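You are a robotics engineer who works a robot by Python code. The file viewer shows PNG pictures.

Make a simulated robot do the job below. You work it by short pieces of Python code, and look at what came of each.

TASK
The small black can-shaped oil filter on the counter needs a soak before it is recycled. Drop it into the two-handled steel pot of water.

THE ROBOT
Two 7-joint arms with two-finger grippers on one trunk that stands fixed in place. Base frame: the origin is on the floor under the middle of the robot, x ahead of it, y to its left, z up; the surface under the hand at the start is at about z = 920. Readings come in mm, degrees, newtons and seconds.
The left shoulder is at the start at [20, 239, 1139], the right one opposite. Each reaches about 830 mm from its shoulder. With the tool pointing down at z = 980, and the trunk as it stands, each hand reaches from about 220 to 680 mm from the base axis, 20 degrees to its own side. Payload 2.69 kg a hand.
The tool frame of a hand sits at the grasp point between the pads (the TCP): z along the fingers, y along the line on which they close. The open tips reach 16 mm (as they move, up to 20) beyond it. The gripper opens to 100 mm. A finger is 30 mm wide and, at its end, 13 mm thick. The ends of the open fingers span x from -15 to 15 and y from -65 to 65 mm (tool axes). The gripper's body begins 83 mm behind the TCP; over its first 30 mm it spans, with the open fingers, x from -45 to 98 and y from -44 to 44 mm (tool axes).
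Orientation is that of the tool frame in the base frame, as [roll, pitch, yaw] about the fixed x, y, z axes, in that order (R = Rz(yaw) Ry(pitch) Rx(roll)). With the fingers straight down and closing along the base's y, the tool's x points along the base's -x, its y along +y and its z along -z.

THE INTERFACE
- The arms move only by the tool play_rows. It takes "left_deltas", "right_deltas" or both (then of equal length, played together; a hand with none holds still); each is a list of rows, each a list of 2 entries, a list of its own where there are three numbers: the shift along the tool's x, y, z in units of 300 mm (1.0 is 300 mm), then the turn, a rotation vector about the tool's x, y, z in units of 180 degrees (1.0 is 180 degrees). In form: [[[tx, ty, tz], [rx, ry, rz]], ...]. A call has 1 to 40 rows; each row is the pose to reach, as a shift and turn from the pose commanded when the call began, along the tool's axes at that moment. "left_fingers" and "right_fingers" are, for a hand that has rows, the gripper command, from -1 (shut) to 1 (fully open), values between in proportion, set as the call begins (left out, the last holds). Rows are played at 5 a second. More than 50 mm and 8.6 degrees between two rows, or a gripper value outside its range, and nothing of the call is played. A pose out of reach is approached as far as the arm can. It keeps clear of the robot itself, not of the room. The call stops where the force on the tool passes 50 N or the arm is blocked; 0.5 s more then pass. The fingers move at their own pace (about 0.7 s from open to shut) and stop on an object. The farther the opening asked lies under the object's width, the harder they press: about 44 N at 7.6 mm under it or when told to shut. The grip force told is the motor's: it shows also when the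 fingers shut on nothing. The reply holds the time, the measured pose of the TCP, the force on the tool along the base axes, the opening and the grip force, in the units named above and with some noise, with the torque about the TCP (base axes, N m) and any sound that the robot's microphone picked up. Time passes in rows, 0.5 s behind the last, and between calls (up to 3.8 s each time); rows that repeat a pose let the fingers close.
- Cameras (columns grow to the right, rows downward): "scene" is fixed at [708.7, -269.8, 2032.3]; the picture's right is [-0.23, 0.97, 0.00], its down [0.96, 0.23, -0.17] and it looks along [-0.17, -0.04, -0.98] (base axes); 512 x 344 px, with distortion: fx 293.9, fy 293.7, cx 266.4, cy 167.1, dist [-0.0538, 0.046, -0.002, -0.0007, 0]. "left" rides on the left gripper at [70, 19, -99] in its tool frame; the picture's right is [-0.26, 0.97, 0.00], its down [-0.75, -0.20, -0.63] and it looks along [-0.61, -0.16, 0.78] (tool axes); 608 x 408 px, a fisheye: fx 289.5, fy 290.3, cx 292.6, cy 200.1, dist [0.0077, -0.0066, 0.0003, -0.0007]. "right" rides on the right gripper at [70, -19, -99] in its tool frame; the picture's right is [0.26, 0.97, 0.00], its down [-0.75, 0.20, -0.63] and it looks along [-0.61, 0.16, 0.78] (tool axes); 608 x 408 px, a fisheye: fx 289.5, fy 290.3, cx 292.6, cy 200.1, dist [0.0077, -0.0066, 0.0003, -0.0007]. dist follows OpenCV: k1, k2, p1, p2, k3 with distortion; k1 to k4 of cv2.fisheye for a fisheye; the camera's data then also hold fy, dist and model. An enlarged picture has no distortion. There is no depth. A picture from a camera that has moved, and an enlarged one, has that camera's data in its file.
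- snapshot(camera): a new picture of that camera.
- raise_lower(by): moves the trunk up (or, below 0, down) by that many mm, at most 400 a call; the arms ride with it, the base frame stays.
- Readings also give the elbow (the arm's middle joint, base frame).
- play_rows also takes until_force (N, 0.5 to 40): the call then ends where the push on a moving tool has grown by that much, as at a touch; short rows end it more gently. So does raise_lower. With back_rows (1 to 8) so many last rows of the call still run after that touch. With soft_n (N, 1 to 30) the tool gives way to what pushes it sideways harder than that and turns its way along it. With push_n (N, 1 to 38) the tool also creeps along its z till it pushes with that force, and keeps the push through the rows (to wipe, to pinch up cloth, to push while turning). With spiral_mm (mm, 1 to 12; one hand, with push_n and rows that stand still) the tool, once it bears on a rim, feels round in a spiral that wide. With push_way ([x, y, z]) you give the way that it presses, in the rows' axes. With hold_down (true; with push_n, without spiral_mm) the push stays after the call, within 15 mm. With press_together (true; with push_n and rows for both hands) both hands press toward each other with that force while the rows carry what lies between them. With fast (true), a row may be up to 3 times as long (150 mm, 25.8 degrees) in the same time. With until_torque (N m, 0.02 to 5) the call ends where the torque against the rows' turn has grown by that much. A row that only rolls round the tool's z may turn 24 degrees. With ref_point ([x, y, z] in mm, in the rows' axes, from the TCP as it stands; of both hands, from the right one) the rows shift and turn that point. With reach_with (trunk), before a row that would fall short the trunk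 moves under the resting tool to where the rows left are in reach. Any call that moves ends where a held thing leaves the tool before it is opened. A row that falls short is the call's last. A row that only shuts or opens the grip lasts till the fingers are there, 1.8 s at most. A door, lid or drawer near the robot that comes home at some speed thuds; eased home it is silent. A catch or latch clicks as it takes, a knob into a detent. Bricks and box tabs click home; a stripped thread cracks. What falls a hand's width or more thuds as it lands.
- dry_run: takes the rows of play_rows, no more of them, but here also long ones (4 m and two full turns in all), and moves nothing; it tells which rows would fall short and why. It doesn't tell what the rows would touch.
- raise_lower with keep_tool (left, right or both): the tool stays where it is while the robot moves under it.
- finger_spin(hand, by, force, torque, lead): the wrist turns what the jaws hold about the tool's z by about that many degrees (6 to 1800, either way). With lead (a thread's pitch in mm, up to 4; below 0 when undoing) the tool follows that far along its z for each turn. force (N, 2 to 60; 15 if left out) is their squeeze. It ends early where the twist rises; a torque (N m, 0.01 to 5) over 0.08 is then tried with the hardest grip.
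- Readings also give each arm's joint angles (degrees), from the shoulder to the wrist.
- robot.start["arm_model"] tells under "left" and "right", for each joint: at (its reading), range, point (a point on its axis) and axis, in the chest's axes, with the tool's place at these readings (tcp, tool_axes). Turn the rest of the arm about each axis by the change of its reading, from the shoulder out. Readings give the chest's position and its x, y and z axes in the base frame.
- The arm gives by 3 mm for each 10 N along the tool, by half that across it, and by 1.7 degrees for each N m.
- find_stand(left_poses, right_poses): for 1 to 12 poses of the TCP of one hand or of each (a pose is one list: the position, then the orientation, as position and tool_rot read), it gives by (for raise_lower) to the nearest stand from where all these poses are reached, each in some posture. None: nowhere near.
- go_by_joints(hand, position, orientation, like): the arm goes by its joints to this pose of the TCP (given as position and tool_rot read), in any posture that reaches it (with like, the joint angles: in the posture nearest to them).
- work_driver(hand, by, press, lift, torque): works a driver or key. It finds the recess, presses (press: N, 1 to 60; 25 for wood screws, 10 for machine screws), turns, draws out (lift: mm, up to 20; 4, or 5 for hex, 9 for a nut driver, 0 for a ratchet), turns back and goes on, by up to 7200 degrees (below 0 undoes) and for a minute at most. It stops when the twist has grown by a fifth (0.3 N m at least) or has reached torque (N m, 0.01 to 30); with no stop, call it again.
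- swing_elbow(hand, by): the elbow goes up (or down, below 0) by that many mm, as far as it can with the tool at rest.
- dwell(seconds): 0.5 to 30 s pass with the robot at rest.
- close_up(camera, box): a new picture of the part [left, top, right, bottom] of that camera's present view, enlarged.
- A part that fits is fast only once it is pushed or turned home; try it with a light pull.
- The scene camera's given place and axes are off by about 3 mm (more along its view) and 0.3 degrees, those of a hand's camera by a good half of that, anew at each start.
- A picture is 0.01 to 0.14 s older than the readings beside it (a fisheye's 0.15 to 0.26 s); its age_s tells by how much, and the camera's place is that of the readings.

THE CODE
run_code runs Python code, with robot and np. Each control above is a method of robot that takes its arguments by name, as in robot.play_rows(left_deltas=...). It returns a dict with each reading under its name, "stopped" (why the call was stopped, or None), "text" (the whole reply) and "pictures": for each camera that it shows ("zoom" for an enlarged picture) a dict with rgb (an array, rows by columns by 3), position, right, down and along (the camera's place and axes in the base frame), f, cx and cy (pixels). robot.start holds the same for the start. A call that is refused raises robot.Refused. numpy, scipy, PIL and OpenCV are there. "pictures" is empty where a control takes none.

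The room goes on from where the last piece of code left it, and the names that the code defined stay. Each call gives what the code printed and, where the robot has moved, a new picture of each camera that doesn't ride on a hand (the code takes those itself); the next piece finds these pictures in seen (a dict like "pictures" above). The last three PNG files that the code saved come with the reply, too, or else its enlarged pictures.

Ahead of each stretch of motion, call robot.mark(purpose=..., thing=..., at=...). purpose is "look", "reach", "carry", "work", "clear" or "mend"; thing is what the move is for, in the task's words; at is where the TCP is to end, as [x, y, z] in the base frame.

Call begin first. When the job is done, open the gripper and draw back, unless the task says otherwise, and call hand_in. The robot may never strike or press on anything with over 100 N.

Request:
begin()

```text
The code runs in /workdir/runs/start0.
time: 0.0
left_position: [430.5, -44.7, 1286.4]
left_tool_rot: [179.9, -0.1, -179.9]
left_contact_force: [-0.2, -0.9, -1.1]
left_torque: [0.0, -0.01, -0.02]
left_gripper_width: 100.1
left_finger_force: 0.0
left_joint angles: [151.4, -16.1, 38.6, 43.3, -7.1, -104.0, 39.2]
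left_elbow: [184.5, 133.8, 1397.2]
right_position: [361.0, -473.3, 1290.1]
right_tool_rot: [179.9, -0.2, 179.9]
right_contact_force: [-0.3, 0.6, -0.4]
right_torque: [-0.01, 0.04, 0.0]
right_gripper_width: 100.0
right_finger_force: 0.1
right_joint angles: [171.9, 11.0, -30.6, 72.4, -4.8, -94.4, -32.4]
right_elbow: [86.8, -318.4, 1445.4]
trunk travel left (down, up): [-366.0, 324.0]
chest position: [19.5, 0.5, 1139.6]
chest axes: [[0.9999, 0.0001, -0.0172], [-0.0001, 1.0, 0.0001], [0.0172, -0.0001, 0.9999]]
at 0 s; pictures: scene
```

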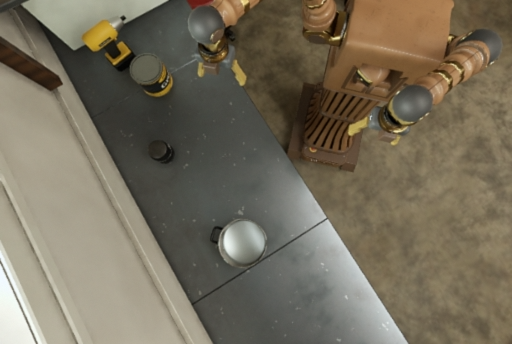

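```python
from PIL import Image
import cv2
print(robot.start.keys())
print(robot.start['arm_model'])
s=robot.start['pictures']['scene']
print({k:v for k,v in s.items() if k!='rgb'})
def save(p,name): Image.fromarray(np.asarray(p['rgb']).astype(np.uint8)).save(name)
z1=robot.close_up(camera='scene',box=[120,120,210,185]);
print(z1['text'])
save(z1['pictures']['zoom'],'z1.png')
z2=robot.close_up(camera='scene',box=[190,205,290,280]); save(z2['pictures']['zoom'],'z2.png')
z3=robot.close_up(camera='scene',box=[50,0,270,150]); save(z3['pictures']['zoom'],'z3.png')
print({k:v for k,v in z1['pictures']['zoom'].items() if k!='rgb'})
```

```text
dict_keys(['stopped', 'text', 'time', 'left_position', 'left_tool_rot', 'left_contact_force', 'left_torque', 'left_gripper_width', 'left_finger_force', 'left_joint angles', 'left_elbow', 'right_position', 'right_tool_rot', 'right_contact_force', 'right_torque', 'right_gripper_width', 'right_finger_force', 'right_joint angles', 'right_elbow', 'trunk travel left (down, up)', 'chest position', 'chest axes', 'pictures', 'arm_model'])
{'left': {'at': [151.4, -16.12, 38.59, 43.3, -7.1, -104.01, 39.16], 'range': [[-66.0, 170.0], [-23.0, 147.0], [-147.0, 147.0], [2.0, 144.0], [-164.0, 164.0], [-115.0, 115.0], [-172.0, 172.0]], 'point': [[0.4, 169.9, 0.4], [0.4, 238.9, 0.4], [43.5, 212.0, 82.8], [162.1, 131.7, 259.6], [228.8, 80.6, 313.3], [379.3, -43.5, 367.1], [381.2, -43.4, 312.1]], 'axis': [[0.0, -1.0, 0.0001], [-0.8861, 0.0, 0.4635], [-0.4453, 0.2776, -0.8513], [0.6532, 0.7509, -0.0968], [-0.744, 0.613, -0.2659], [-0.6309, -0.7755, -0.0224], [-0.0332, -0.0018, 0.9994]], 'slides': [False, False, False, False, False, False, False], 'tcp': [386.1, -43.1, 162.2], 'tool_axes': [[-0.9994, -0.0003, -0.0332], [-0.0003, 1.0, 0.0018], [0.0332, 0.0018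, -0.9994]]}, 'right': {'at': [171.93, 11.03, -30.63, 72.44, -4.75, -94.36, -32.42], 'range': [[-66.0, 170.0], [-23.0, 147.0], [-147.0, 147.0], [2.0, 144.0], [-164.0, 164.0], [-115.0, 115.0], [-172.0, 172.0]], 'point': [[0.4, -169.7, 0.5], [0.4, -238.7, 0.5], [12.1, -257.2, 94.7], [64.3, -315.2, 308.5], [140.2, -367.0, 347.3], [310.0, -475.2, 367.6], [311.6, -475.1, 312.7]], 'axis': [[0.0, -1.0, 0.0001], [0.9924, 0.0, -0.1234], [0.1211, -0.1913, 0.974], [0.526, 0.8445, 0.1005], [0.8392, -0.5346, 0.1004], [-0.5356, -0.8443, -0.0181], [0.0304, 0.0022, -0.9995]], 'slides': [False, False, False, False, False, False, False], 'tcp': [316.2, -474.8, 162.7], 'tool_axes': [[-0.9995, -0.0001, -0.0304], [-0.0002, 1.0, 0.0022], [0.0304, 0.0022, -0.9995]]}}
{'position': array([ 708.7, -269.8, 2032.3]), 'right': array([-0.2302,  0.9731,  0.    ]), 'down': array([ 0.9585,  0.2268, -0.1727]), 'along': array([-0.168 , -0.0398, -0.985 ]), 'f': 293.9, 'cx': 266.4, 'cy': 167.1, 'fy': 293.7, 'dist': array([-0.0538,  0.046 , -0.002 , -0.0007,  0.    ]), 'model': 'radial', 'age_s': 0.068}
5.26 times; it has an f, cx and cy of its own
{'position': array([ 708.7, -269.8, 2032.3]), 'right': array([-0.2302,  0.9731,  0.    ]), 'down': array([ 0.9585,  0.2268, -0.1727]), 'along': array([-0.168 , -0.0398, -0.985 ]), 'f': 1546.4, 'cx': 793.6, 'cy': 249.3, 'age_s': 0.068}
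at 0 s; pictures: z1.png, z2.png, z3.png
```

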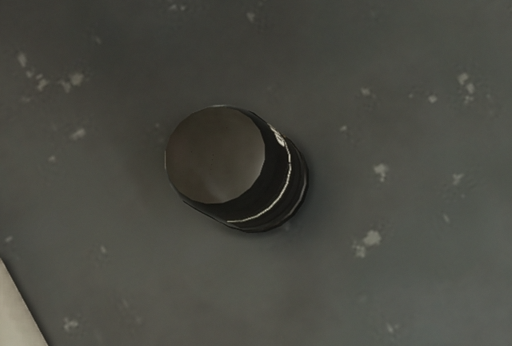

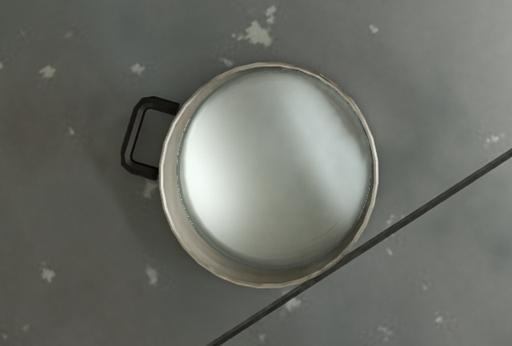

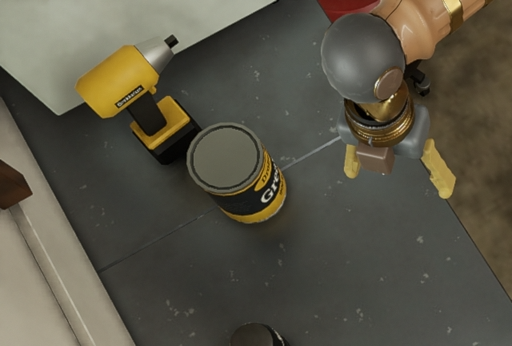

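```python
l=robot.snapshot(camera='left')['pictures']['left']; r=robot.snapshot(camera='right')['pictures']['right']
def up(p,name,k=2):
    im=Image.fromarray(np.asarray(p['rgb']).astype(np.uint8)); im.resize((im.width*k,im.height*k),Image.LANCZOS).save(name)
up(l,'l.png');up(r,'r.png'); up(s,'s.png',3)
for p in (l,r): print({k:v for k,v in p.items() if k!='rgb'})
```

```text
{'position': array([ 362.4,  -25.7, 1385.3]), 'right': array([2.586e-01, 9.660e-01, 7.000e-04]), 'down': array([ 0.7506, -0.2015,  0.6294]), 'along': array([ 0.6081, -0.1621, -0.7771]), 'f': 289.5, 'cx': 292.6, 'cy': 200.1, 'fy': 290.3, 'dist': array([ 0.0077, -0.0066,  0.0003, -0.0007]), 'model': 'fisheye', 'age_s': 0.231}
{'position': array([ 291.2, -493.9, 1389. ]), 'right': array([-0.2582,  0.9661,  0.0018]), 'down': array([0.7534, 0.2001, 0.6264]), 'along': array([ 0.6048,  0.163 , -0.7794]), 'f': 289.5, 'cx': 292.6, 'cy': 200.1, 'fy': 290.3, 'dist': array([ 0.0077, -0.0066,  0.0003, -0.0007]), 'model': 'fisheye', 'age_s': 0.177}
at 0 s; pictures: l.png, r.png, s.png
```

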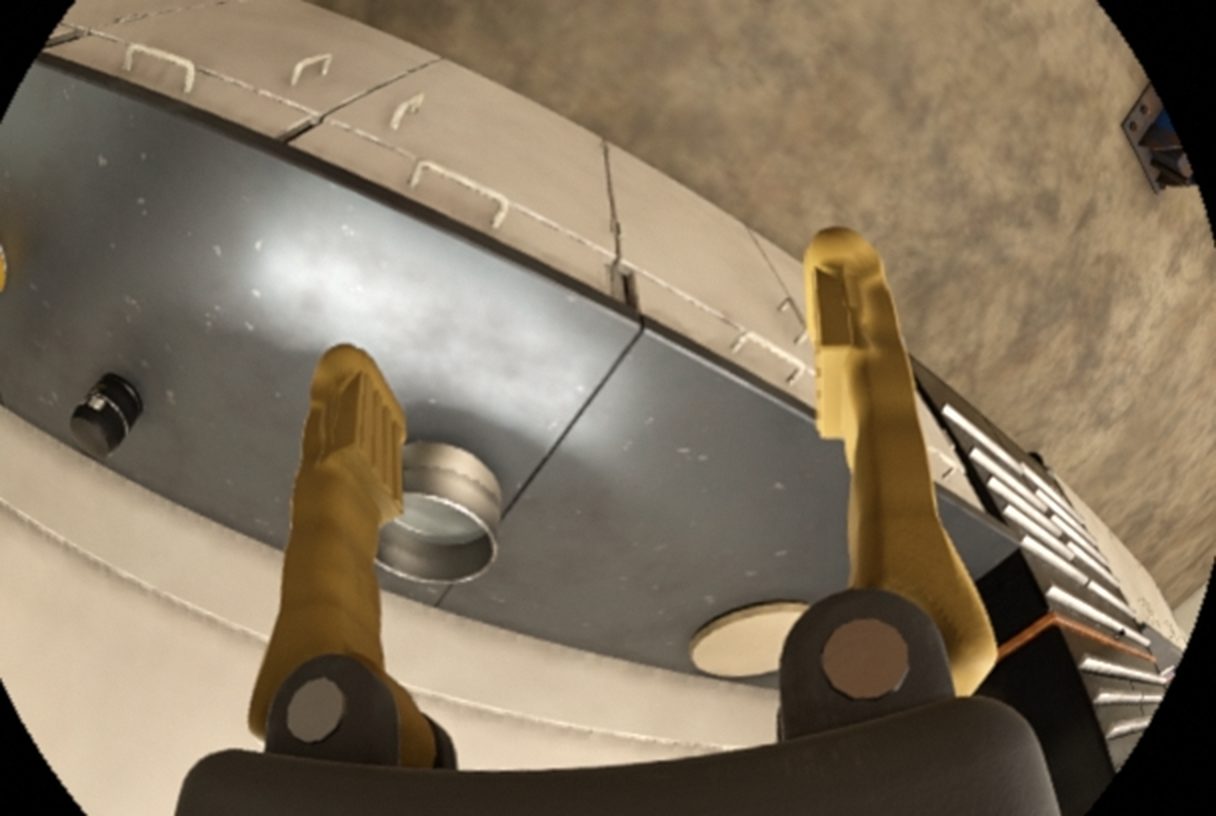

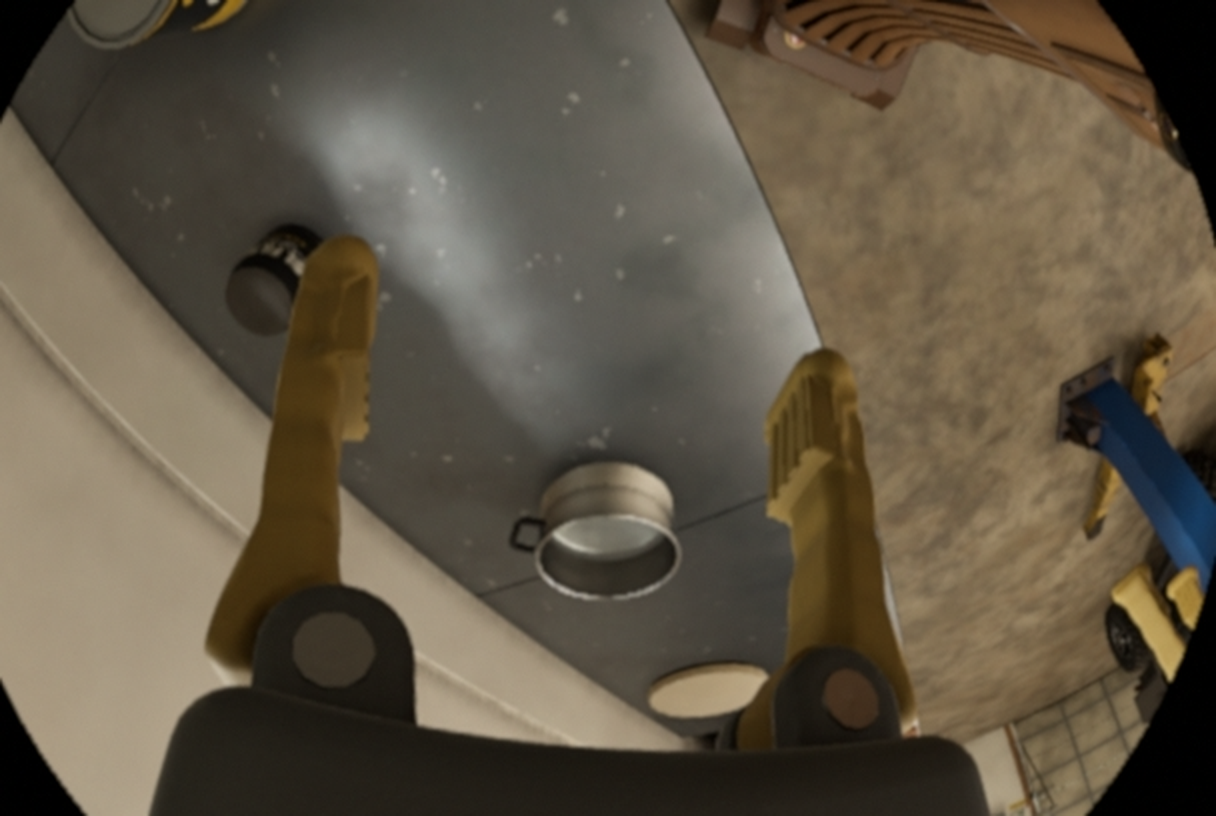

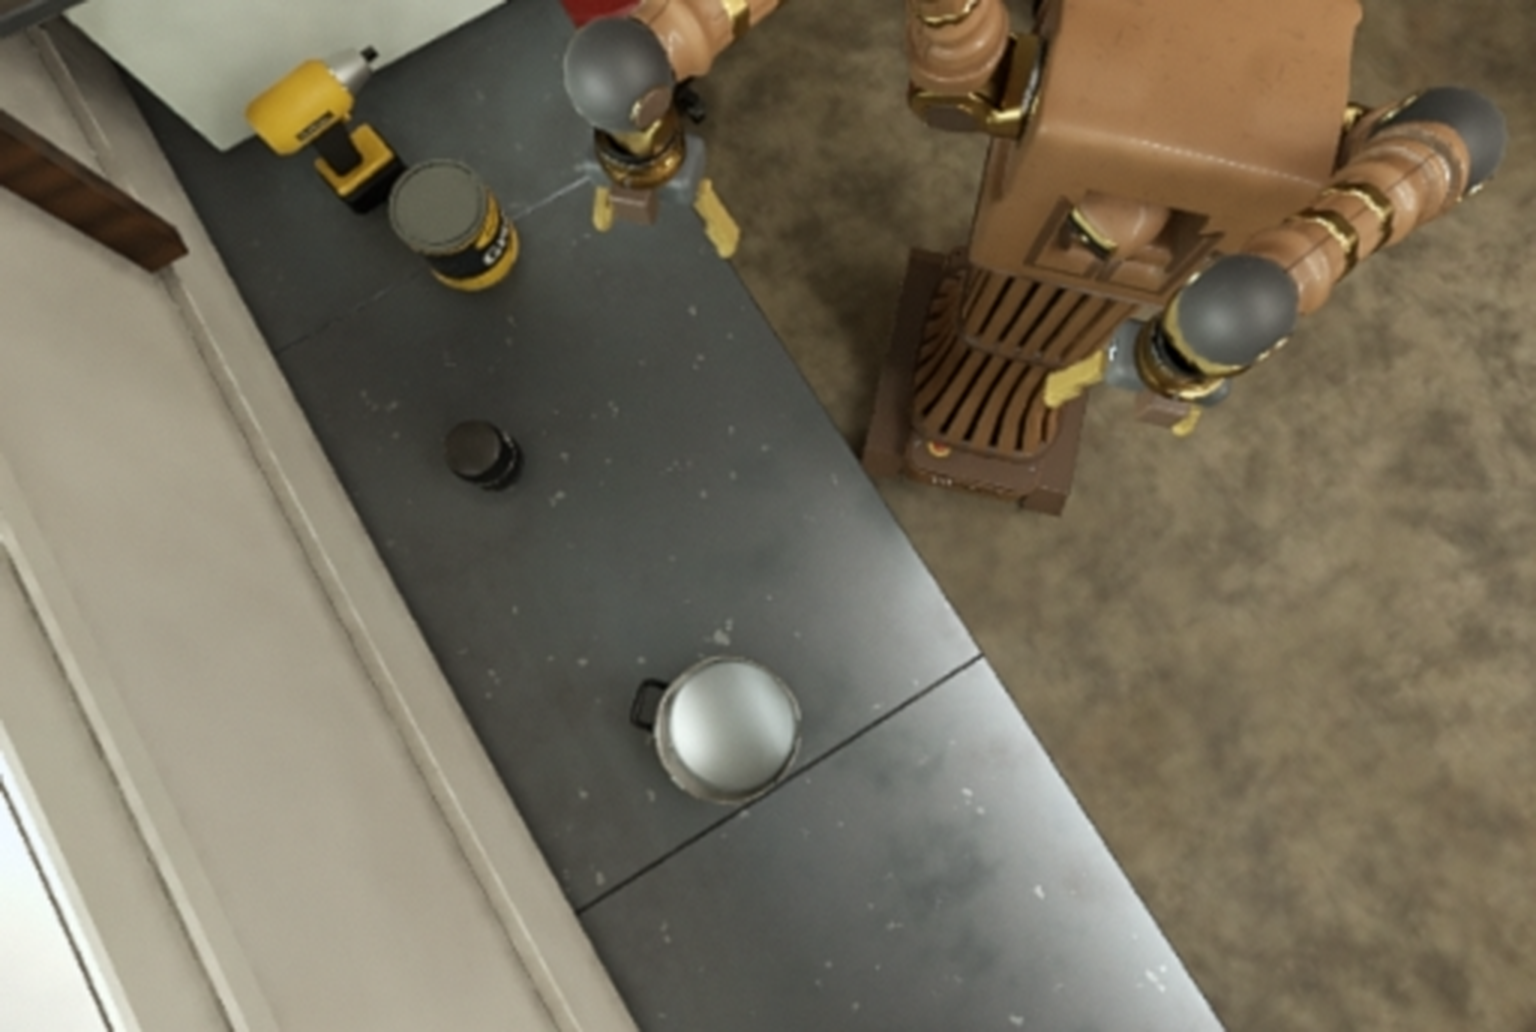

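```python
zs={}
def cu(cam,box,name):
    z=robot.close_up(camera=cam,box=box); p=z['pictures']['zoom']; zs[name]=p; save(p,name+'.png'); print(name,z['text'],p['rgb'].shape,{k:v for k,v in p.items() if k!='rgb'}); return p
cu('right',[245,220,355,310],'rpot');cu('left',[25,175,85,240],'lfil');cu('left',[170,205,270,305],'lpot')
```

```text
rpot 5.19 times; it has an f, cx and cy of its own (608, 608, 3) {'position': array([ 291.2, -493.9, 1389. ]), 'right': array([-0.2582,  0.9661,  0.0018]), 'down': array([0.7534, 0.2001, 0.6264]), 'along': array([ 0.6048,  0.163 , -0.7794]), 'f': 1502.8, 'cx': 261.9, 'cy': -51.3, 'age_s': 0.177}
lfil 4.51 times; it has an f, cx and cy of its own (608, 608, 3) {'position': array([ 362.4,  -25.7, 1385.3]), 'right': array([2.586e-01, 9.660e-01, 7.000e-04]), 'down': array([ 0.7506, -0.2015,  0.6294]), 'along': array([ 0.6081, -0.1621, -0.7771]), 'f': 1305.2, 'cx': 1742.6, 'cy': 255.0, 'age_s': 0.231}
lpot 5.33 times; it has an f, cx and cy of its own (608, 608, 3) {'position': array([ 362.4,  -25.7, 1385.3]), 'right': array([2.586e-01, 9.660e-01, 7.000e-04]), 'down': array([ 0.7506, -0.2015,  0.6294]), 'along': array([ 0.6081, -0.1621, -0.7771]), 'f': 1542.4, 'cx': 728.7, 'cy': -20.4, 'age_s': 0.231}
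at 0 s; pictures: rpot.png, lfil.png, lpot.png
```

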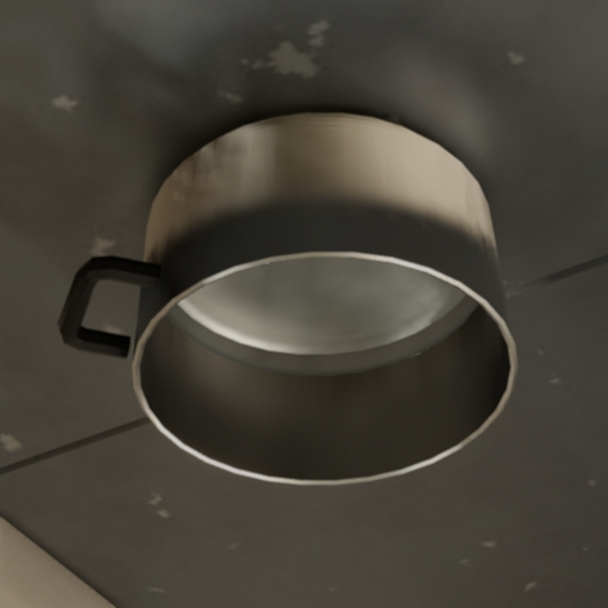

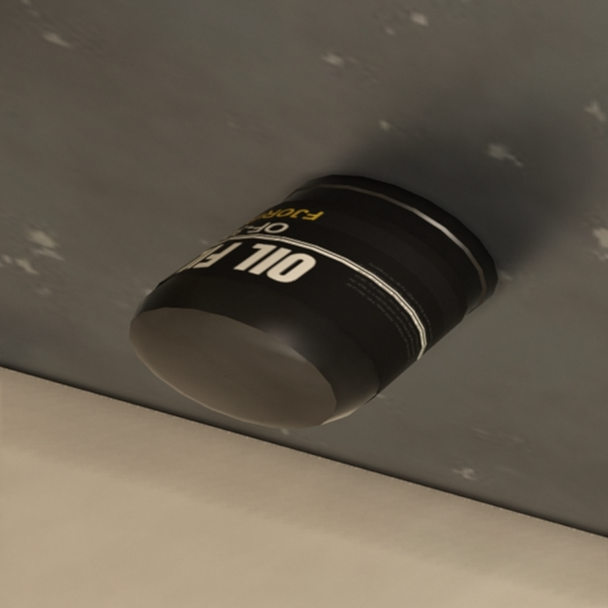

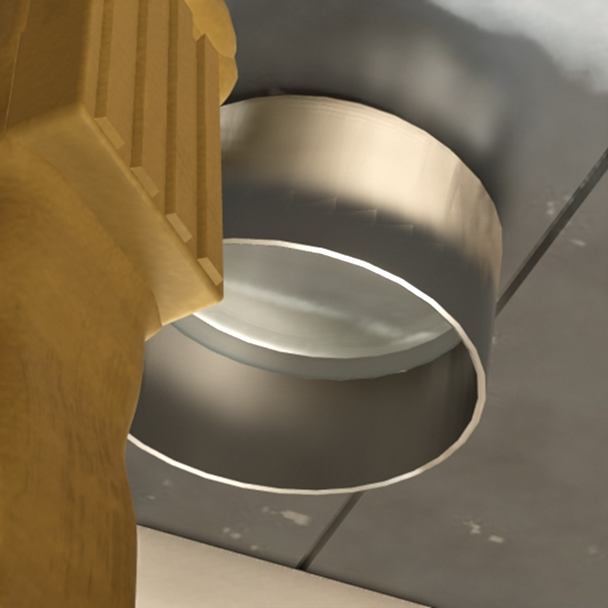

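```python
cu('right',[100,100,180,180],'rfil');cu('left',[320,250,560,400],'lfar');cu('scene',[0,0,240,80],'stop')
```

```text
rfil 5.08 times; it has an f, cx and cy of its own (608, 608, 3) {'position': array([ 291.2, -493.9, 1389. ]), 'right': array([-0.2582,  0.9661,  0.0018]), 'down': array([0.7534, 0.2001, 0.6264]), 'along': array([ 0.6048,  0.163 , -0.7794]), 'f': 1470.1, 'cx': 1210.5, 'cy': 671.0, 'age_s': 0.177}
lfar 1.03 times; it has an f, cx and cy of its own (608, 608, 3) {'position': array([ 362.4,  -25.7, 1385.3]), 'right': array([2.586e-01, 9.660e-01, 7.000e-04]), 'down': array([ 0.7506, -0.2015,  0.6294]), 'along': array([ 0.6081, -0.1621, -0.7771]), 'f': 296.8, 'cx': -28.7, 'cy': -28.7, 'age_s': 0.231}
stop 2.12 times; it has an f, cx and cy of its own (346, 512, 3) {'position': array([ 708.7, -269.8, 2032.3]), 'right': array([-0.2302,  0.9731,  0.    ]), 'down': array([ 0.9585,  0.2268, -0.1727]), 'along': array([-0.168 , -0.0398, -0.985 ]), 'f': 622.0, 'cx': 567.8, 'cy': 384.9, 'age_s': 0.068}
at 0 s; pictures: rfil.png, lfar.png, stop.png
```

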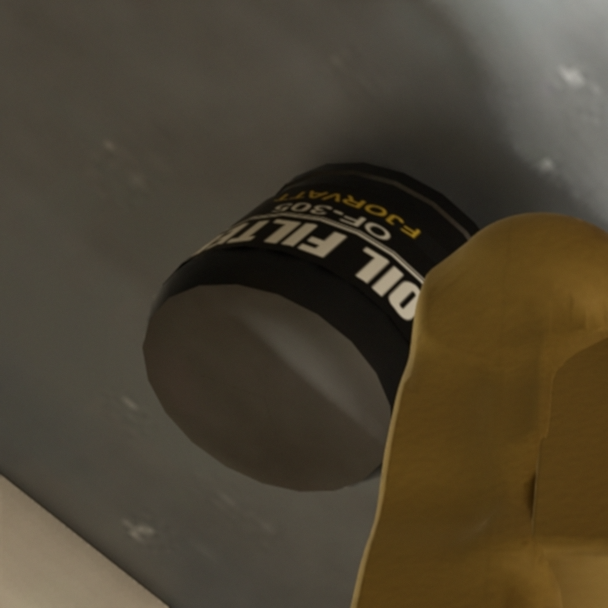

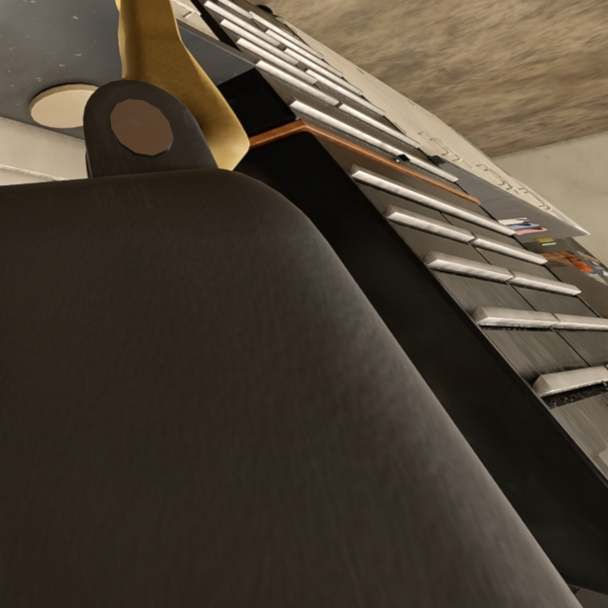

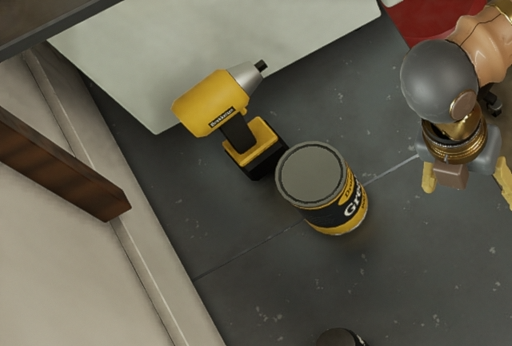

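```python
from scipy.optimize import least_squares
from scipy.spatial.transform import Rotation as Rot
zs['sfil']=z1['pictures']['zoom']; zs['spot']=z2['pictures']['zoom']; zs['s3']=z3['pictures']['zoom']
def ray(p,u,v):
    if 'dist' in p:
        K=np.array([[p['f'],0,p['cx']],[0,p['fy'],p['cy']],[0,0,1.]])
        pt=np.array([[[u,v]]],float)
        x,y=(cv2.fisheye.undistortPoints(pt,K,np.array(p['dist'])) if p['model']=='fisheye' else cv2.undistortPoints(pt,K,np.array(p['dist'])))[0,0]
    else: x,y=(u-p['cx'])/p['f'],(v-p['cy'])/p['f']
    d=x*np.array(p['right'])+y*np.array(p['down'])+np.array(p['along']); return d/np.linalg.norm(d)
def onz(p,u,v,z):
    d=ray(p,u,v); o=np.array(p['position']); return o+d*(z-o[2])/d[2]
def proj(p,X):
    d=np.atleast_2d(X)-p['position']; x=d@p['right'];y=d@p['down'];z=d@p['along']
    return np.c_[p['cx']+p['f']*x/z,p['cy']+p['f']*y/z]
def fitc(obs,x0,z=None):
    def f(q):
        zz=q[2] if z is None else z
        return [np.linalg.norm(onz(zs[n],u,v,zz)[:2]-q[:2])-q[3] for n,pts in obs.items() for u,v in pts]
    r=least_squares(f,x0); return r.x.round(1),np.round(r.fun,1)
print('filter top',fitc({'sfil':[(165,158),(215,106),(264,150),(215,203),(180,120),(250,188),(250,119),(179,190)],
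 'lfil':[(130,332),(145,311),(185,307),(245,324),(300,357),(335,402),(322,424),(285,428),(220,410),(160,374)],
 'rfil':[(143,347),(165,299),(215,284),(290,302),(355,345),(388,400),(340,488),(300,490),(220,464),(165,410)]},[500,-700,1000,33]))
print('filter bottom',fitc({'sfil':[(308,175),(300,205),(280,225),(255,232),(303,155)],
 'lfil':[(335,174),(385,182),(440,206),(480,240),(497,275)],
 'rfil':[(330,163),(365,162),(410,175),(450,200),(478,226)]},[500,-700,920,36]))
print('pot rim',fitc({'spot':[(160,175),(268,63),(379,175),(270,288),(190,99),(346,95),(348,253),(193,254)],
 'rpot':[(133,372),(325,252),(518,365),(325,485),(200,282),(450,280),(200,458),(450,452)],
 'lpot':[(240,239),(350,256),(440,308),(486,395),(440,463),(330,494),(220,480),(140,445)]},[800,-340,1020,80]))
print('pot base',fitc({'rpot':[(325,112),(240,126),(180,166),(150,210),(400,125),(460,163),(488,205)],
 'lpot':[(230,103),(290,95),(360,104),(430,133),(480,178),(499,215)]},[800,-340,920,80]))
print('pot base z920',fitc({'rpot':[(325,112),(240,126),(180,166),(150,210),(400,125),(460,163),(488,205)],
 'lpot':[(230,103),(290,95),(360,104),(430,133),(480,178),(499,215)]},[800,-340,920,80],z=920))
print('water',fitc({'rpot':[(320,375),(250,366),(200,342),(415,354),(460,325)],'lpot':[(330,380),(250,368),(200,345),(405,371),(450,352)],'spot':[(178,165),(186,215),(373,185)]},[800,-340,950,80]))
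print('floor',fitc({'rpot':[(320,354),(250,345),(200,322),(410,338),(455,308)],'lpot':[(330,358),(250,344),(200,320),(405,350),(450,332)]},[800,-340,930,80]))
for uv in [(93,117),(193,304),(327,218),(245,88),(40,22)]: print(uv,onz(s,*uv,920).round(0))
print('grease',onz(zs['s3'],253,190,920),onz(zs['s3'],226,158,1050))
```

```text
filter top (array([ 560. , -708. , 1004.5,   33.6]), array([ 3. ,  1.1, -2.7, -0. ,  3.7, -1.1, -1.5,  1.7,  0. ,  0.1,  0.1,
       -1. , -2.2, -0.4,  0.9,  1. , -0.3, -0.9, -3. , -1.5, -0.4,  0.8,
        3. ,  3.3,  1.1, -0.2, -1.3, -3.2]))
filter bottom (array([ 559.8, -709.2,  921. ,   37.7]), array([-1.5, -1.4, -0.2,  0.7, -0.8, -0.3, -1.3, -0.6, -0.2,  0.7, -1.2,
       -0.1,  1.1,  2. ,  3.1]))
pot rim (array([ 807.3, -329.1, 1007.4,   81.5]), array([ 0.3, -0.4,  0.7,  1. , -0.1, -0.6,  1.1, -0.8, -1.7,  1.6,  1.3,
       -1.4,  0.4,  0.9, -2.9, -2. , -1. , -0.5, -1.6,  0.1,  1.3,  2.4,
        1.3,  0.8]))
pot base (array([ 805.6, -328.9,  930. ,   79. ]), array([ 1.7,  1.4, -1. , -0.1,  1.2, -0.2,  0.7, -1.8, -1.2, -0.7, -0.1,
       -0.1,  0.3]))
pot base z920 (array([ 811.5, -328.8,  959.5,   75.9]), array([ 0.5, -0.1, -1.4,  1.5,  1.5,  2.7,  6.1, -0.2, -1.7, -2.9, -3. ,
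       -2.3, -0.6]))
water (array([ 806. , -329.6,  951.7,   78. ]), array([-1.7, -2.4, -4. , -1.5, -0.7,  2. ,  2.7,  1.1,  1.9,  2.2, -1.6,
        0.9,  1.1]))
floor (array([ 804.1, -329.6,  940.8,   78.4]), array([-1.9, -2.4, -3.1,  0.3, -0.9,  1.7,  1.8,  0.4,  1.8,  2.4]))
(93, 117) [  481. -1038.   920.]
(193, 304) [1067. -456.  920.]
(327, 218) [655. -49. 920.]
(245, 88) [ 223. -474.  920.]
(40, 22) [  133. -1394.   920.]
grease [ 279.26384182 -825.61469277  920.        ] [ 287.26657937 -818.23545261 1050.        ]
at 0 s; pictures: none, as the robot has not moved
```

```python
cu('scene',[340,95,425,155],'slg');cu('scene',[180,35,260,92],'srg');cu('right',[350,160,470,280],'rfing')
def toolR(az,th):
    a,t=np.radians([az,th]); h=np.array([np.cos(a),np.sin(a),0]); zz=h*np.sin(t)+np.array([0,0,-np.cos(t)]); y=np.array([-np.sin(a),np.cos(a),0]); return np.c_[np.cross(y,zz),y,zz]
def eul(R): return Rot.from_matrix(R).as_euler('xyz',degrees=True).tolist()
for th in (30,35,40,45,50,55,60,65):
    out=[]
    for P,az in (([556,-704,985],-41),([807,-329,1000],-6.5),([790,-327,1000],-6.5),([775,-325,1000],-6.5)):
        try: o=robot.find_stand(right_poses=[P+eul(toolR(az,th))]); out.append(o['text'])
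        except Exception as e: out.append(str(e))
    print(th,out)
```

```text
slg 5.68 times; it has an f, cx and cy of its own (346, 512, 3) {'position': array([ 708.7, -269.8, 2032.3]), 'right': array([-0.2302,  0.9731,  0.    ]), 'down': array([ 0.9585,  0.2268, -0.1727]), 'along': array([-0.168 , -0.0398, -0.985 ]), 'f': 1668.3, 'cx': -409.9, 'cy': 413.8, 'age_s': 0.068}
srg 5.96 times; it has an f, cx and cy of its own (346, 512, 3) {'position': array([ 708.7, -269.8, 2032.3]), 'right': array([-0.2302,  0.9731,  0.    ]), 'down': array([ 0.9585,  0.2268, -0.1727]), 'along': array([-0.168 , -0.0398, -0.985 ]), 'f': 1750.6, 'cx': 534.5, 'cy': 793.9, 'age_s': 0.068}
rfing 4.03 times; it has an f, cx and cy of its own (608, 608, 3) {'position': array([ 291.2, -493.9, 1389. ]), 'right': array([-0.2582,  0.9661,  0.0018]), 'down': array([0.7534, 0.2001, 0.6264]), 'along': array([ 0.6048,  0.163 , -0.7794]), 'f': 1165.4, 'cx': -234.9, 'cy': 207.4, 'age_s': 0.177}
30 ['by: None', 'by: None', 'by: None', 'by: None']
35 ['by: None', 'by: None', 'by: None', 'by: None']
40 ['by: 0.0', 'by: None', 'by: None', 'by: None']
45 ['by: 0.0', 'by: None', 'by: None', 'by: None']
50 ['by: 0.0', 'by: None', 'by: None', 'by: None']
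55 ['by: 0.0', 'by: None', 'by: None', 'by: None']
60 ['by: 0.0', 'by: None', 'by: None', 'by: 0.0']
65 ['by: 0.0', 'by: None', 'by: 0.0', 'by: 0.0']
at 0 s; pictures: scene, slg.png, srg.png, rfing.png
```

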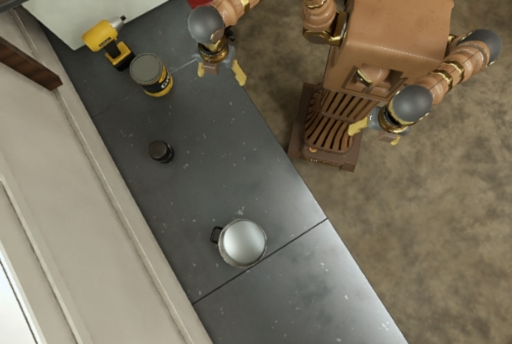

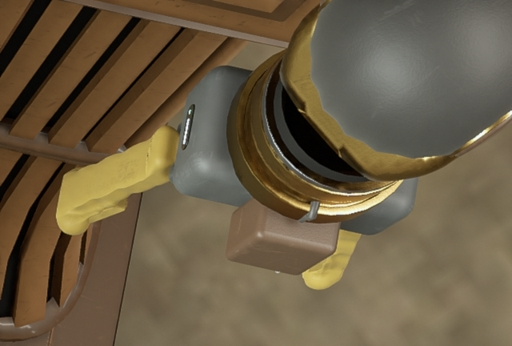

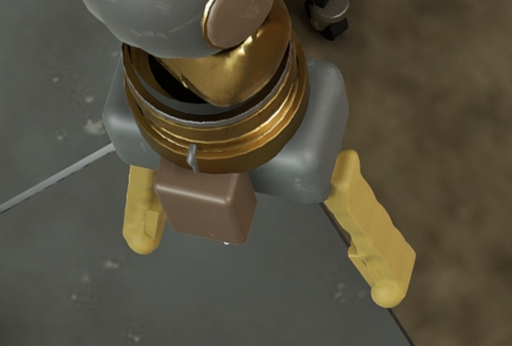

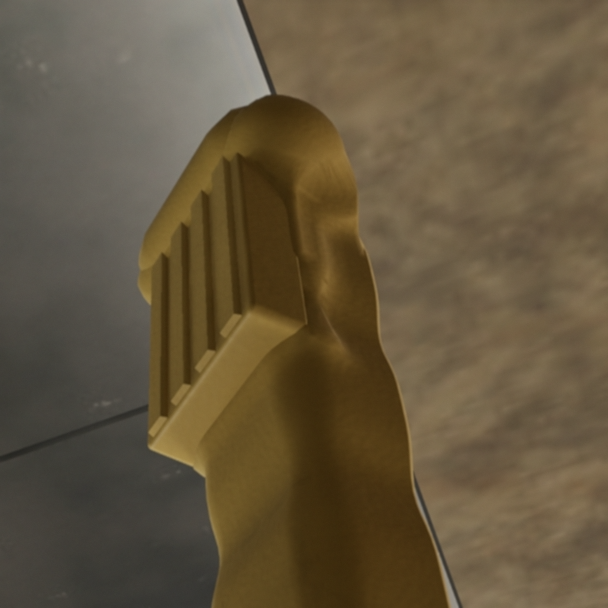

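```python
st=robot.start
P0=np.array(st['right_position']);R0=Rot.from_euler('xyz',st['right_tool_rot'],degrees=True).as_matrix()
def toolpt(p,u,v,x,P=P0,R=R0):
    o=R.T@(p['position']-P); d=R.T@ray(p,u,v); return (o+d*(x-o[0])/d[0]).round(1)
for w in (11,13,15):
    print(w,[toolpt(zs['rfing'],*a) for a in [(238,153,w),(252,305,w),(152,265,-w),(149,447,-w)]])
print('pivots',toolpt(r,333/2,648/2,20),toolpt(r,850/2,698/2,20))
for th in (55,60,65,70,75,80,85,90):
    row=[]
    for z in (1000,1030):
        lo,hi=700,860
        for i in range(6):
            m=(lo+hi)/2; P=[m,-239-(m-20)*np.tan(np.radians(6.5)),z]
            o=robot.find_stand(right_poses=[P+eul(toolR(-6.5,th))])
            if o['by'] is None: hi=m
            else: lo=m;b=o['by']
        row.append((lo,b))
    print(th,row)
```

```text
11 [array([11. , 48.5,  3.5]), array([ 11. ,  40.8, -22.3]), array([-11. ,  51.1,   9.8]), array([-11. ,  42.1, -20.9])]
13 [array([13. , 46.1,  0.1]), array([ 13. ,  38.8, -24.9]), array([-13. ,  52.9,  12.5]), array([-13. ,  43.7, -19. ])]
15 [array([15. , 43.8, -3.4]), array([ 15. ,  36.7, -27.5]), array([-15. ,  54.7,  15.2]), array([-15. ,  45.2, -17. ])]
pivots [ 20.  -30.5 -77.3] [ 20.   23.5 -77.3]
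55 [(772.5, 0.0), (772.5, 0.0)]
60 [(782.5, 0.0), (782.5, 0.0)]
65 [(790.0, 0.0), (790.0, 0.0)]
70 [(797.5, -100.0), (797.5, 0.0)]
75 [(802.5, -100.0), (802.5, -100.0)]
80 [(807.5, -100.0), (807.5, -100.0)]
85 [(810.0, -100.0), (810.0, -100.0)]
solution.py:74: UserWarning: Gimbal lock detected. Setting third angle to zero since it is not possible to uniquely determine all angles.
90 [(810.0, -100.0), (810.0, -100.0)]
at 0 s; pictures: scene
```

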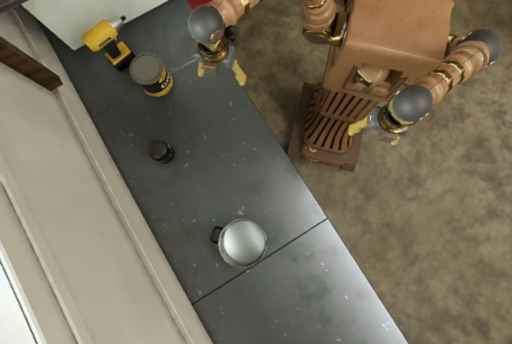

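```python
from scipy.spatial.transform import Slerp
def rows(poses,P,R):
    return [[(R.T@(np.array(p)-P)/300).tolist(),(Rot.from_matrix(R.T@Rr).as_rotvec()/np.pi).tolist()] for p,Rr in poses]
def ss(t): return t*t*(3-2*t)
def line(Pa,Ra,Pb,Rb,n):
    sl=Slerp([0,1],Rot.from_matrix([Ra,Rb])); return [(np.array(Pa)+(np.array(Pb)-Pa)*ss(k/n),sl(ss(k/n)).as_matrix()) for k in range(1,n+1)]
def hv(az): return np.array([np.cos(np.radians(az)),np.sin(np.radians(az)),0])
F=np.array([560,-708.5,0]); azg=-41; TH=59
Rg=toolR(azg,TH); Pg=F-2*hv(azg)+[0,0,983]; Ppre=Pg-85*Rg[:,2]
Rp=toolR(-6.5,62); Pp=np.array([780,-326,1015.])
print(Pg,Ppre)
path=line(P0,R0,Ppre,Rg,16)+[(Pg,Rg),(Pg+[0,0,60],Rg),(np.array([640,-600,1095.]),toolR(-30,60)),(np.array([730,-450,1097.]),toolR(-17,61)),(Pp+[0,0,80],Rp),(Pp+[0,0,40],Rp),(Pp,Rp)]
o=robot.dry_run(right_deltas=rows(path,P0,R0)); print(o)
```

```text
[ 558.49058084 -707.18788194  983.        ] [ 503.50302908 -659.38793245 1026.77823637]
{'stopped': None, 'text': 'every row is in reach', 'every row is in reach': '', 'pictures': {}}
at 0 s; pictures: scene
```

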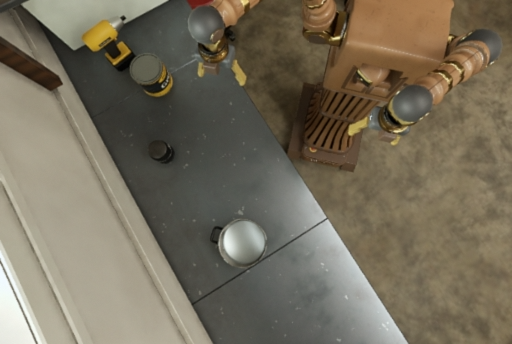

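```python
cmd=[P0.copy(),R0.copy()]
def play(poses,**k):
    o=robot.play_rows(right_deltas=rows(poses,*cmd),**k)
    if o['stopped']: cmd[0]=np.array(o['right_position']);cmd[1]=Rot.from_euler('xyz',o['right_tool_rot'],degrees=True).as_matrix()
    else: cmd[0]=np.array(poses[-1][0]);cmd[1]=poses[-1][1]
    print(o['text']); return o
robot.mark(purpose='reach',thing='oil filter',at=Pg.round(0).tolist())
o=play(line(P0,R0,Ppre,Rg,16))
print(Ppre,eul(Rg))
r=robot.snapshot(camera='right')['pictures']['right']; up(r,'r.png')
cu('scene',[120,85,230,185],'sfil2')
```

```text
time: 4.6
left_position: [430.1, -44.7, 1286.5]
left_tool_rot: [179.8, -0.2, -179.9]
left_contact_force: [0.4, 0.0, 0.4]
left_torque: [0.02, -0.01, -0.05]
left_gripper_width: 100.1
left_finger_force: 0.1
left_joint angles: [151.4, -16.2, 38.5, 43.2, -7.0, -104.2, 39.2]
left_elbow: [187.6, 130.3, 1396.7]
right_position: [499.5, -660.0, 1024.2]
right_tool_rot: [-179.9, 58.9, 139.4]
right_contact_force: [0.5, 0.7, 0.7]
right_torque: [-0.01, -0.02, 0.01]
right_gripper_width: 100.0
right_finger_force: 0.0
right_joint angles: [154.1, 40.3, -25.7, 99.0, 18.7, 23.8, -34.9]
right_elbow: [148.2, -455.3, 1341.3]
right joints allow a turn about the tool's z of: [280.0, -350.0]
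trunk travel left (down, up): [-366.0, 324.0]
chest position: [19.3, 0.5, 1139.7]
chest axes: [[0.9999, 0.0001, -0.0171], [-0.0001, 1.0, 0.0001], [0.0171, -0.0001, 0.9999]]
[ 503.50302908 -659.38793245 1026.77823637] [180.0, 59.00000000000002, 139.0]
sfil2 3.42 times; it has an f, cx and cy of its own (346, 512, 3) {'position': array([ 708.7, -269.8, 2032.3]), 'right': array([-0.2302,  0.9731,  0.    ]), 'down': array([ 0.9585,  0.2268, -0.1727]), 'along': array([-0.168 , -0.0398, -0.985 ]), 'f': 1004.3, 'cx': 571.0, 'cy': 283.0, 'age_s': 0.115}
at 5 s; pictures: scene, r.png, sfil2.png
```

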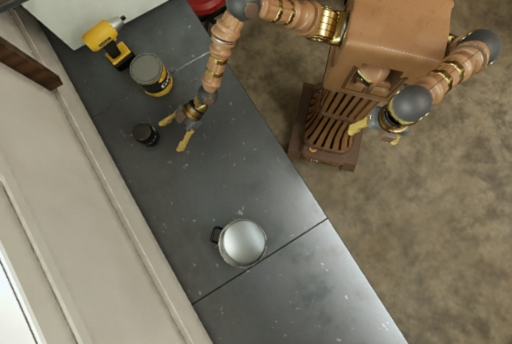

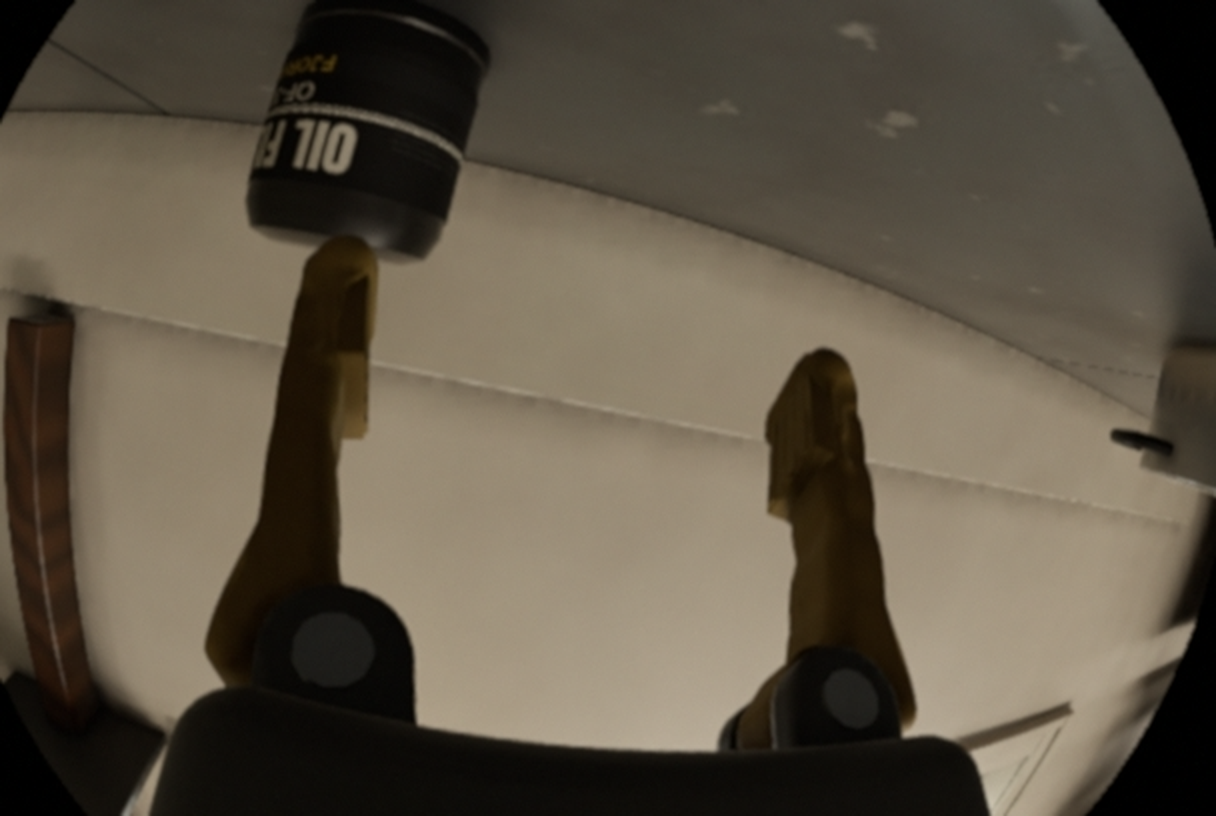

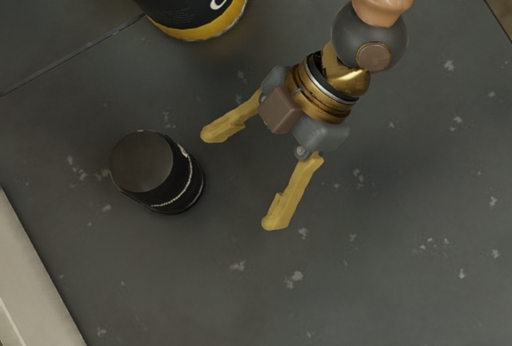

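```python
cu('scene',[105,103,195,168],'sfil3');cu('scene',[190,205,290,280],'spot2');cu('right',[110,0,255,145],'rfil3')
```

```text
sfil3 5.26 times; it has an f, cx and cy of its own (346, 512, 3) {'position': array([ 708.7, -269.8, 2032.3]), 'right': array([-0.2302,  0.9731,  0.    ]), 'down': array([ 0.9585,  0.2268, -0.1727]), 'along': array([-0.168 , -0.0398, -0.985 ]), 'f': 1544.5, 'cx': 872.8, 'cy': 339.7, 'age_s': 0.115}
spot2 4.53 times; it has an f, cx and cy of its own (346, 512, 3) {'position': array([ 708.7, -269.8, 2032.3]), 'right': array([-0.2302,  0.9731,  0.    ]), 'down': array([ 0.9585,  0.2268, -0.1727]), 'along': array([-0.168 , -0.0398, -0.985 ]), 'f': 1329.9, 'cx': 376.7, 'cy': -171.9, 'age_s': 0.115}
rfil3 2.62 times; it has an f, cx and cy of its own (608, 608, 3) {'position': array([ 396.1, -594.8, 1016.5]), 'right': array([ 0.53  ,  0.8184, -0.2221]), 'down': array([0.0155, 0.2525, 0.9675]), 'along': array([ 0.8479, -0.5162,  0.1212]), 'f': 757.8, 'cx': 699.0, 'cy': 754.3, 'age_s': 0.19}
at 5 s; pictures: sfil3.png, spot2.png, rfil3.png
```

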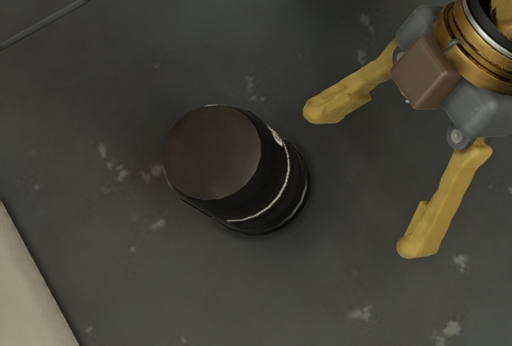

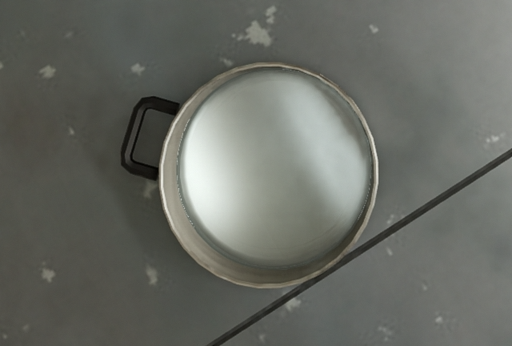

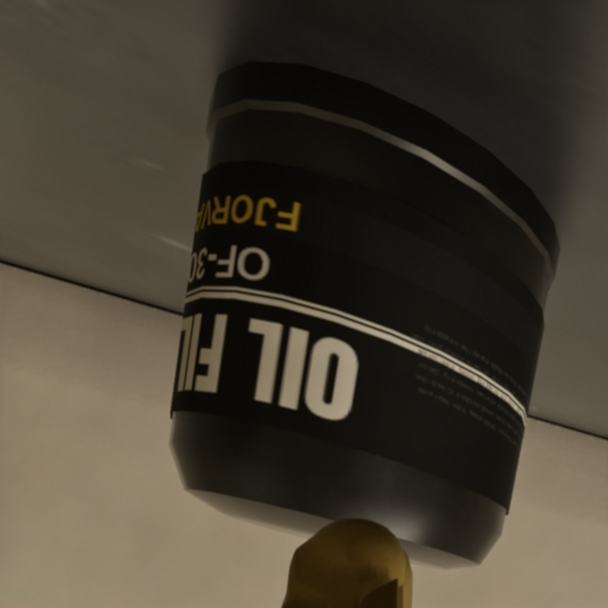

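```python
l=robot.snapshot(camera='left')['pictures']['left']; up(l,'l.png'); cu('left',[0,170,65,235],'lfil3');
```

```text
lfil3 3.45 times; it has an f, cx and cy of its own (608, 608, 3) {'position': array([ 362. ,  -25.8, 1385.6]), 'right': array([0.2585, 0.966 , 0.0014]), 'down': array([ 0.7516, -0.2021,  0.6279]), 'along': array([ 0.6068, -0.1612, -0.7783]), 'f': 998.2, 'cx': 1604.4, 'cy': 290.5, 'age_s': 0.211}
at 5 s; pictures: l.png, lfil3.png
```

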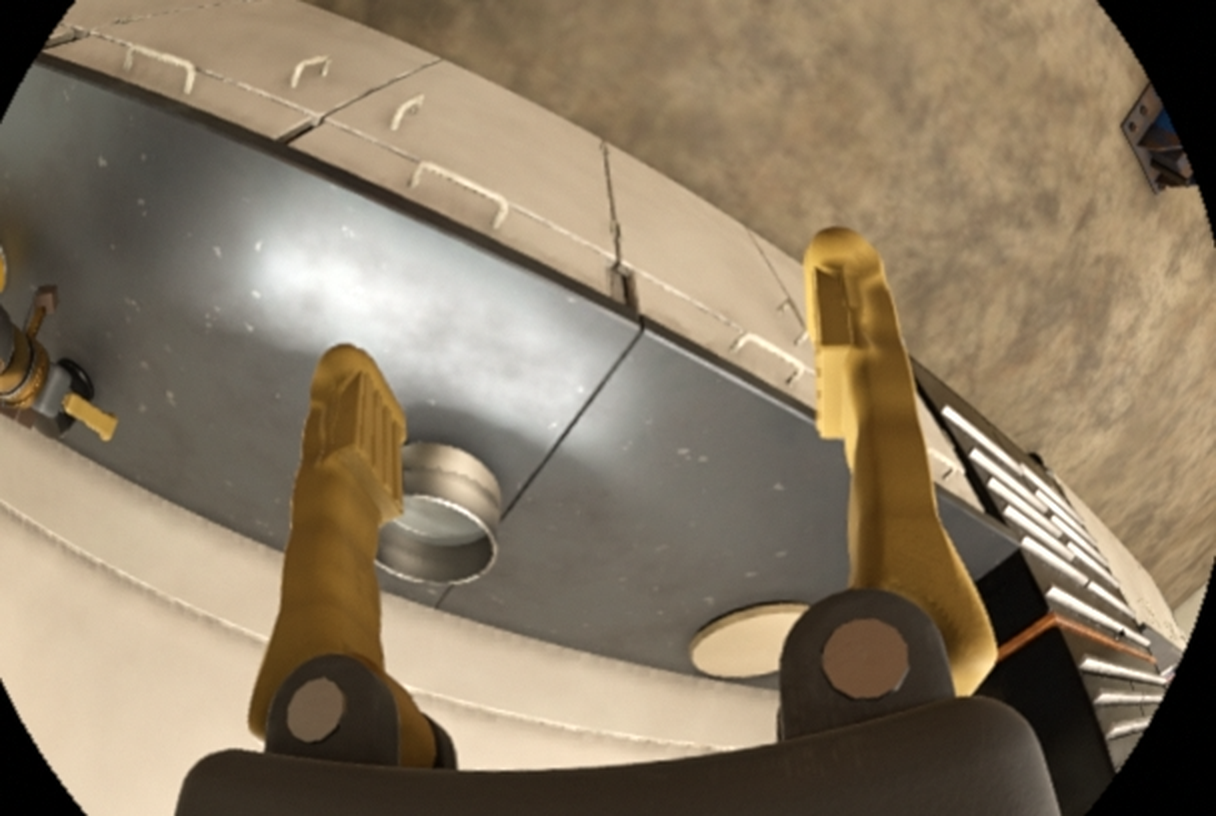

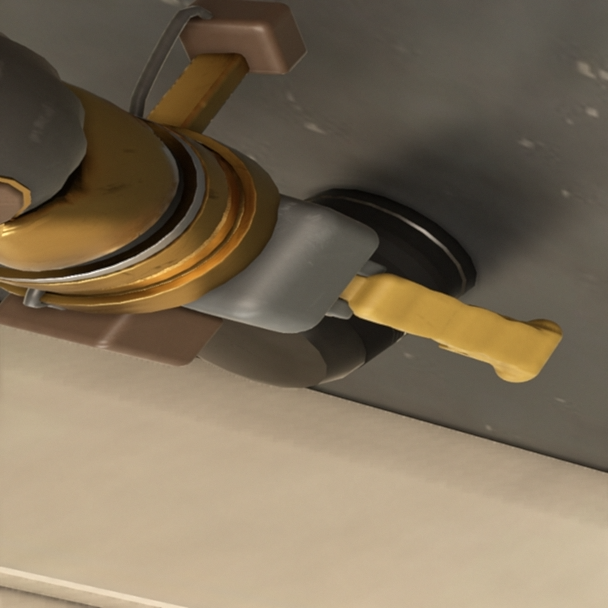

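```python
top=[(163,155),(213,105),(261,147),(210,200),(178,121),(248,182),(248,118),(176,187)]
for z in (1004,1008,1012): print(z,fitc({'sfil3':top},[500,-770,1000,33],z=z))
print('bottom',fitc({'sfil3':[(310,182),(302,210),(282,228),(255,235),(304,158)],'rfil3':[(222,73),(252,61),(305,64),(365,80),(425,110),(480,147),(530,190),(557,228)],'lfil3':[(335,187),(385,196),(430,220),(465,250),(478,272)]},[500,-770,920,36]))
p=zs['rfil3']; C=p['position']
def azi(u,v): d=ray(p,u,v); return np.arctan2(d[1],d[0])
for a,b in [((171,415),(511,512)),((186,295),(527,415)),((202,177),(544,320))]:
    a1,a2=azi(*a),azi(*b); print(np.degrees([(a1+a2)/2,(a2-a1)/2]),[ (D,(C[:2]+D*np.array([np.cos((a1+a2)/2),np.sin((a1+a2)/2)])).round(1),round(2*D*np.sin((a2-a1)/2),1)) for D in (200,205,210)])
for uv in [(185,488),(481,563),(170,445),(503,533)]:
    d=ray(p,*uv); print(uv,C[2]+203*d[2]/np.hypot(d[0],d[1]))
# finger tips in scene cam for cross-check
Pm=np.array(o['right_position']);Rm=Rot.from_euler('xyz',o['right_tool_rot'],degrees=True).as_matrix()
print(proj(zs['sfil3'],[Pm+Rm@np.array([x,y,z]) for y in(-57,57) for x,z in ((-9,9),(0,16))]))
```

```text
1004 (array([ 510.5, -785.7,  999.7,   33.9]), array([-0.1,  0.2, -0.1,  0.2, -0.1, -0. , -0.1, -0.1]))
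1008 (array([ 511.2, -783.7, 1002.5,   33.7]), array([-0.1,  0.2, -0.1,  0.2, -0.1, -0. , -0.1, -0.1]))
1012 (array([ 512. , -781.7,  999.9,   33.6]), array([-0.1,  0.2, -0.1,  0.2, -0.1, -0. , -0.1, -0.1]))
bottom (array([ 511. , -784.7,  922.1,   38.4]), array([-0.9, -0.6, -0.8, -0.5, -0.3, -0.7, -0.6, -0.5,  0.1, -0.4, -0.8,
        0.2,  1.5,  1.8,  1.6, -0.1,  0.1,  1.1]))
[-58.44241614  10.0909479 ] [(200, array([ 500.8, -765.2]), np.float64(70.1)), (205, array([ 503.4, -769.5]), np.float64(71.8)), (210, array([ 506. , -773.7]), np.float64(73.6))]
[-58.55119334  10.03559899] [(200, array([ 500.4, -765.4]), np.float64(69.7)), (205, array([ 503.1, -769.7]), np.float64(71.4)), (210, array([ 505.7, -774. ]), np.float64(73.2))]
[-58.5836716    9.99777112] [(200, array([ 500.4, -765.5]), np.float64(69.4)), (205, array([ 503. , -769.7]), np.float64(71.2)), (210, array([ 505.6, -774. ]), np.float64(72.9))]
(185, 488) 1005.4909617907513
(481, 563) 1005.2700043548193
(170, 445) 997.691427668992
(503, 533) 996.7593496277221
[[319.7048671  113.0058569 ]
 [323.86599571 119.34403132]
 [411.56203601 245.57440341]
 [414.81556487 250.6077792 ]]
at 5 s; pictures: none, as the robot has not moved
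```

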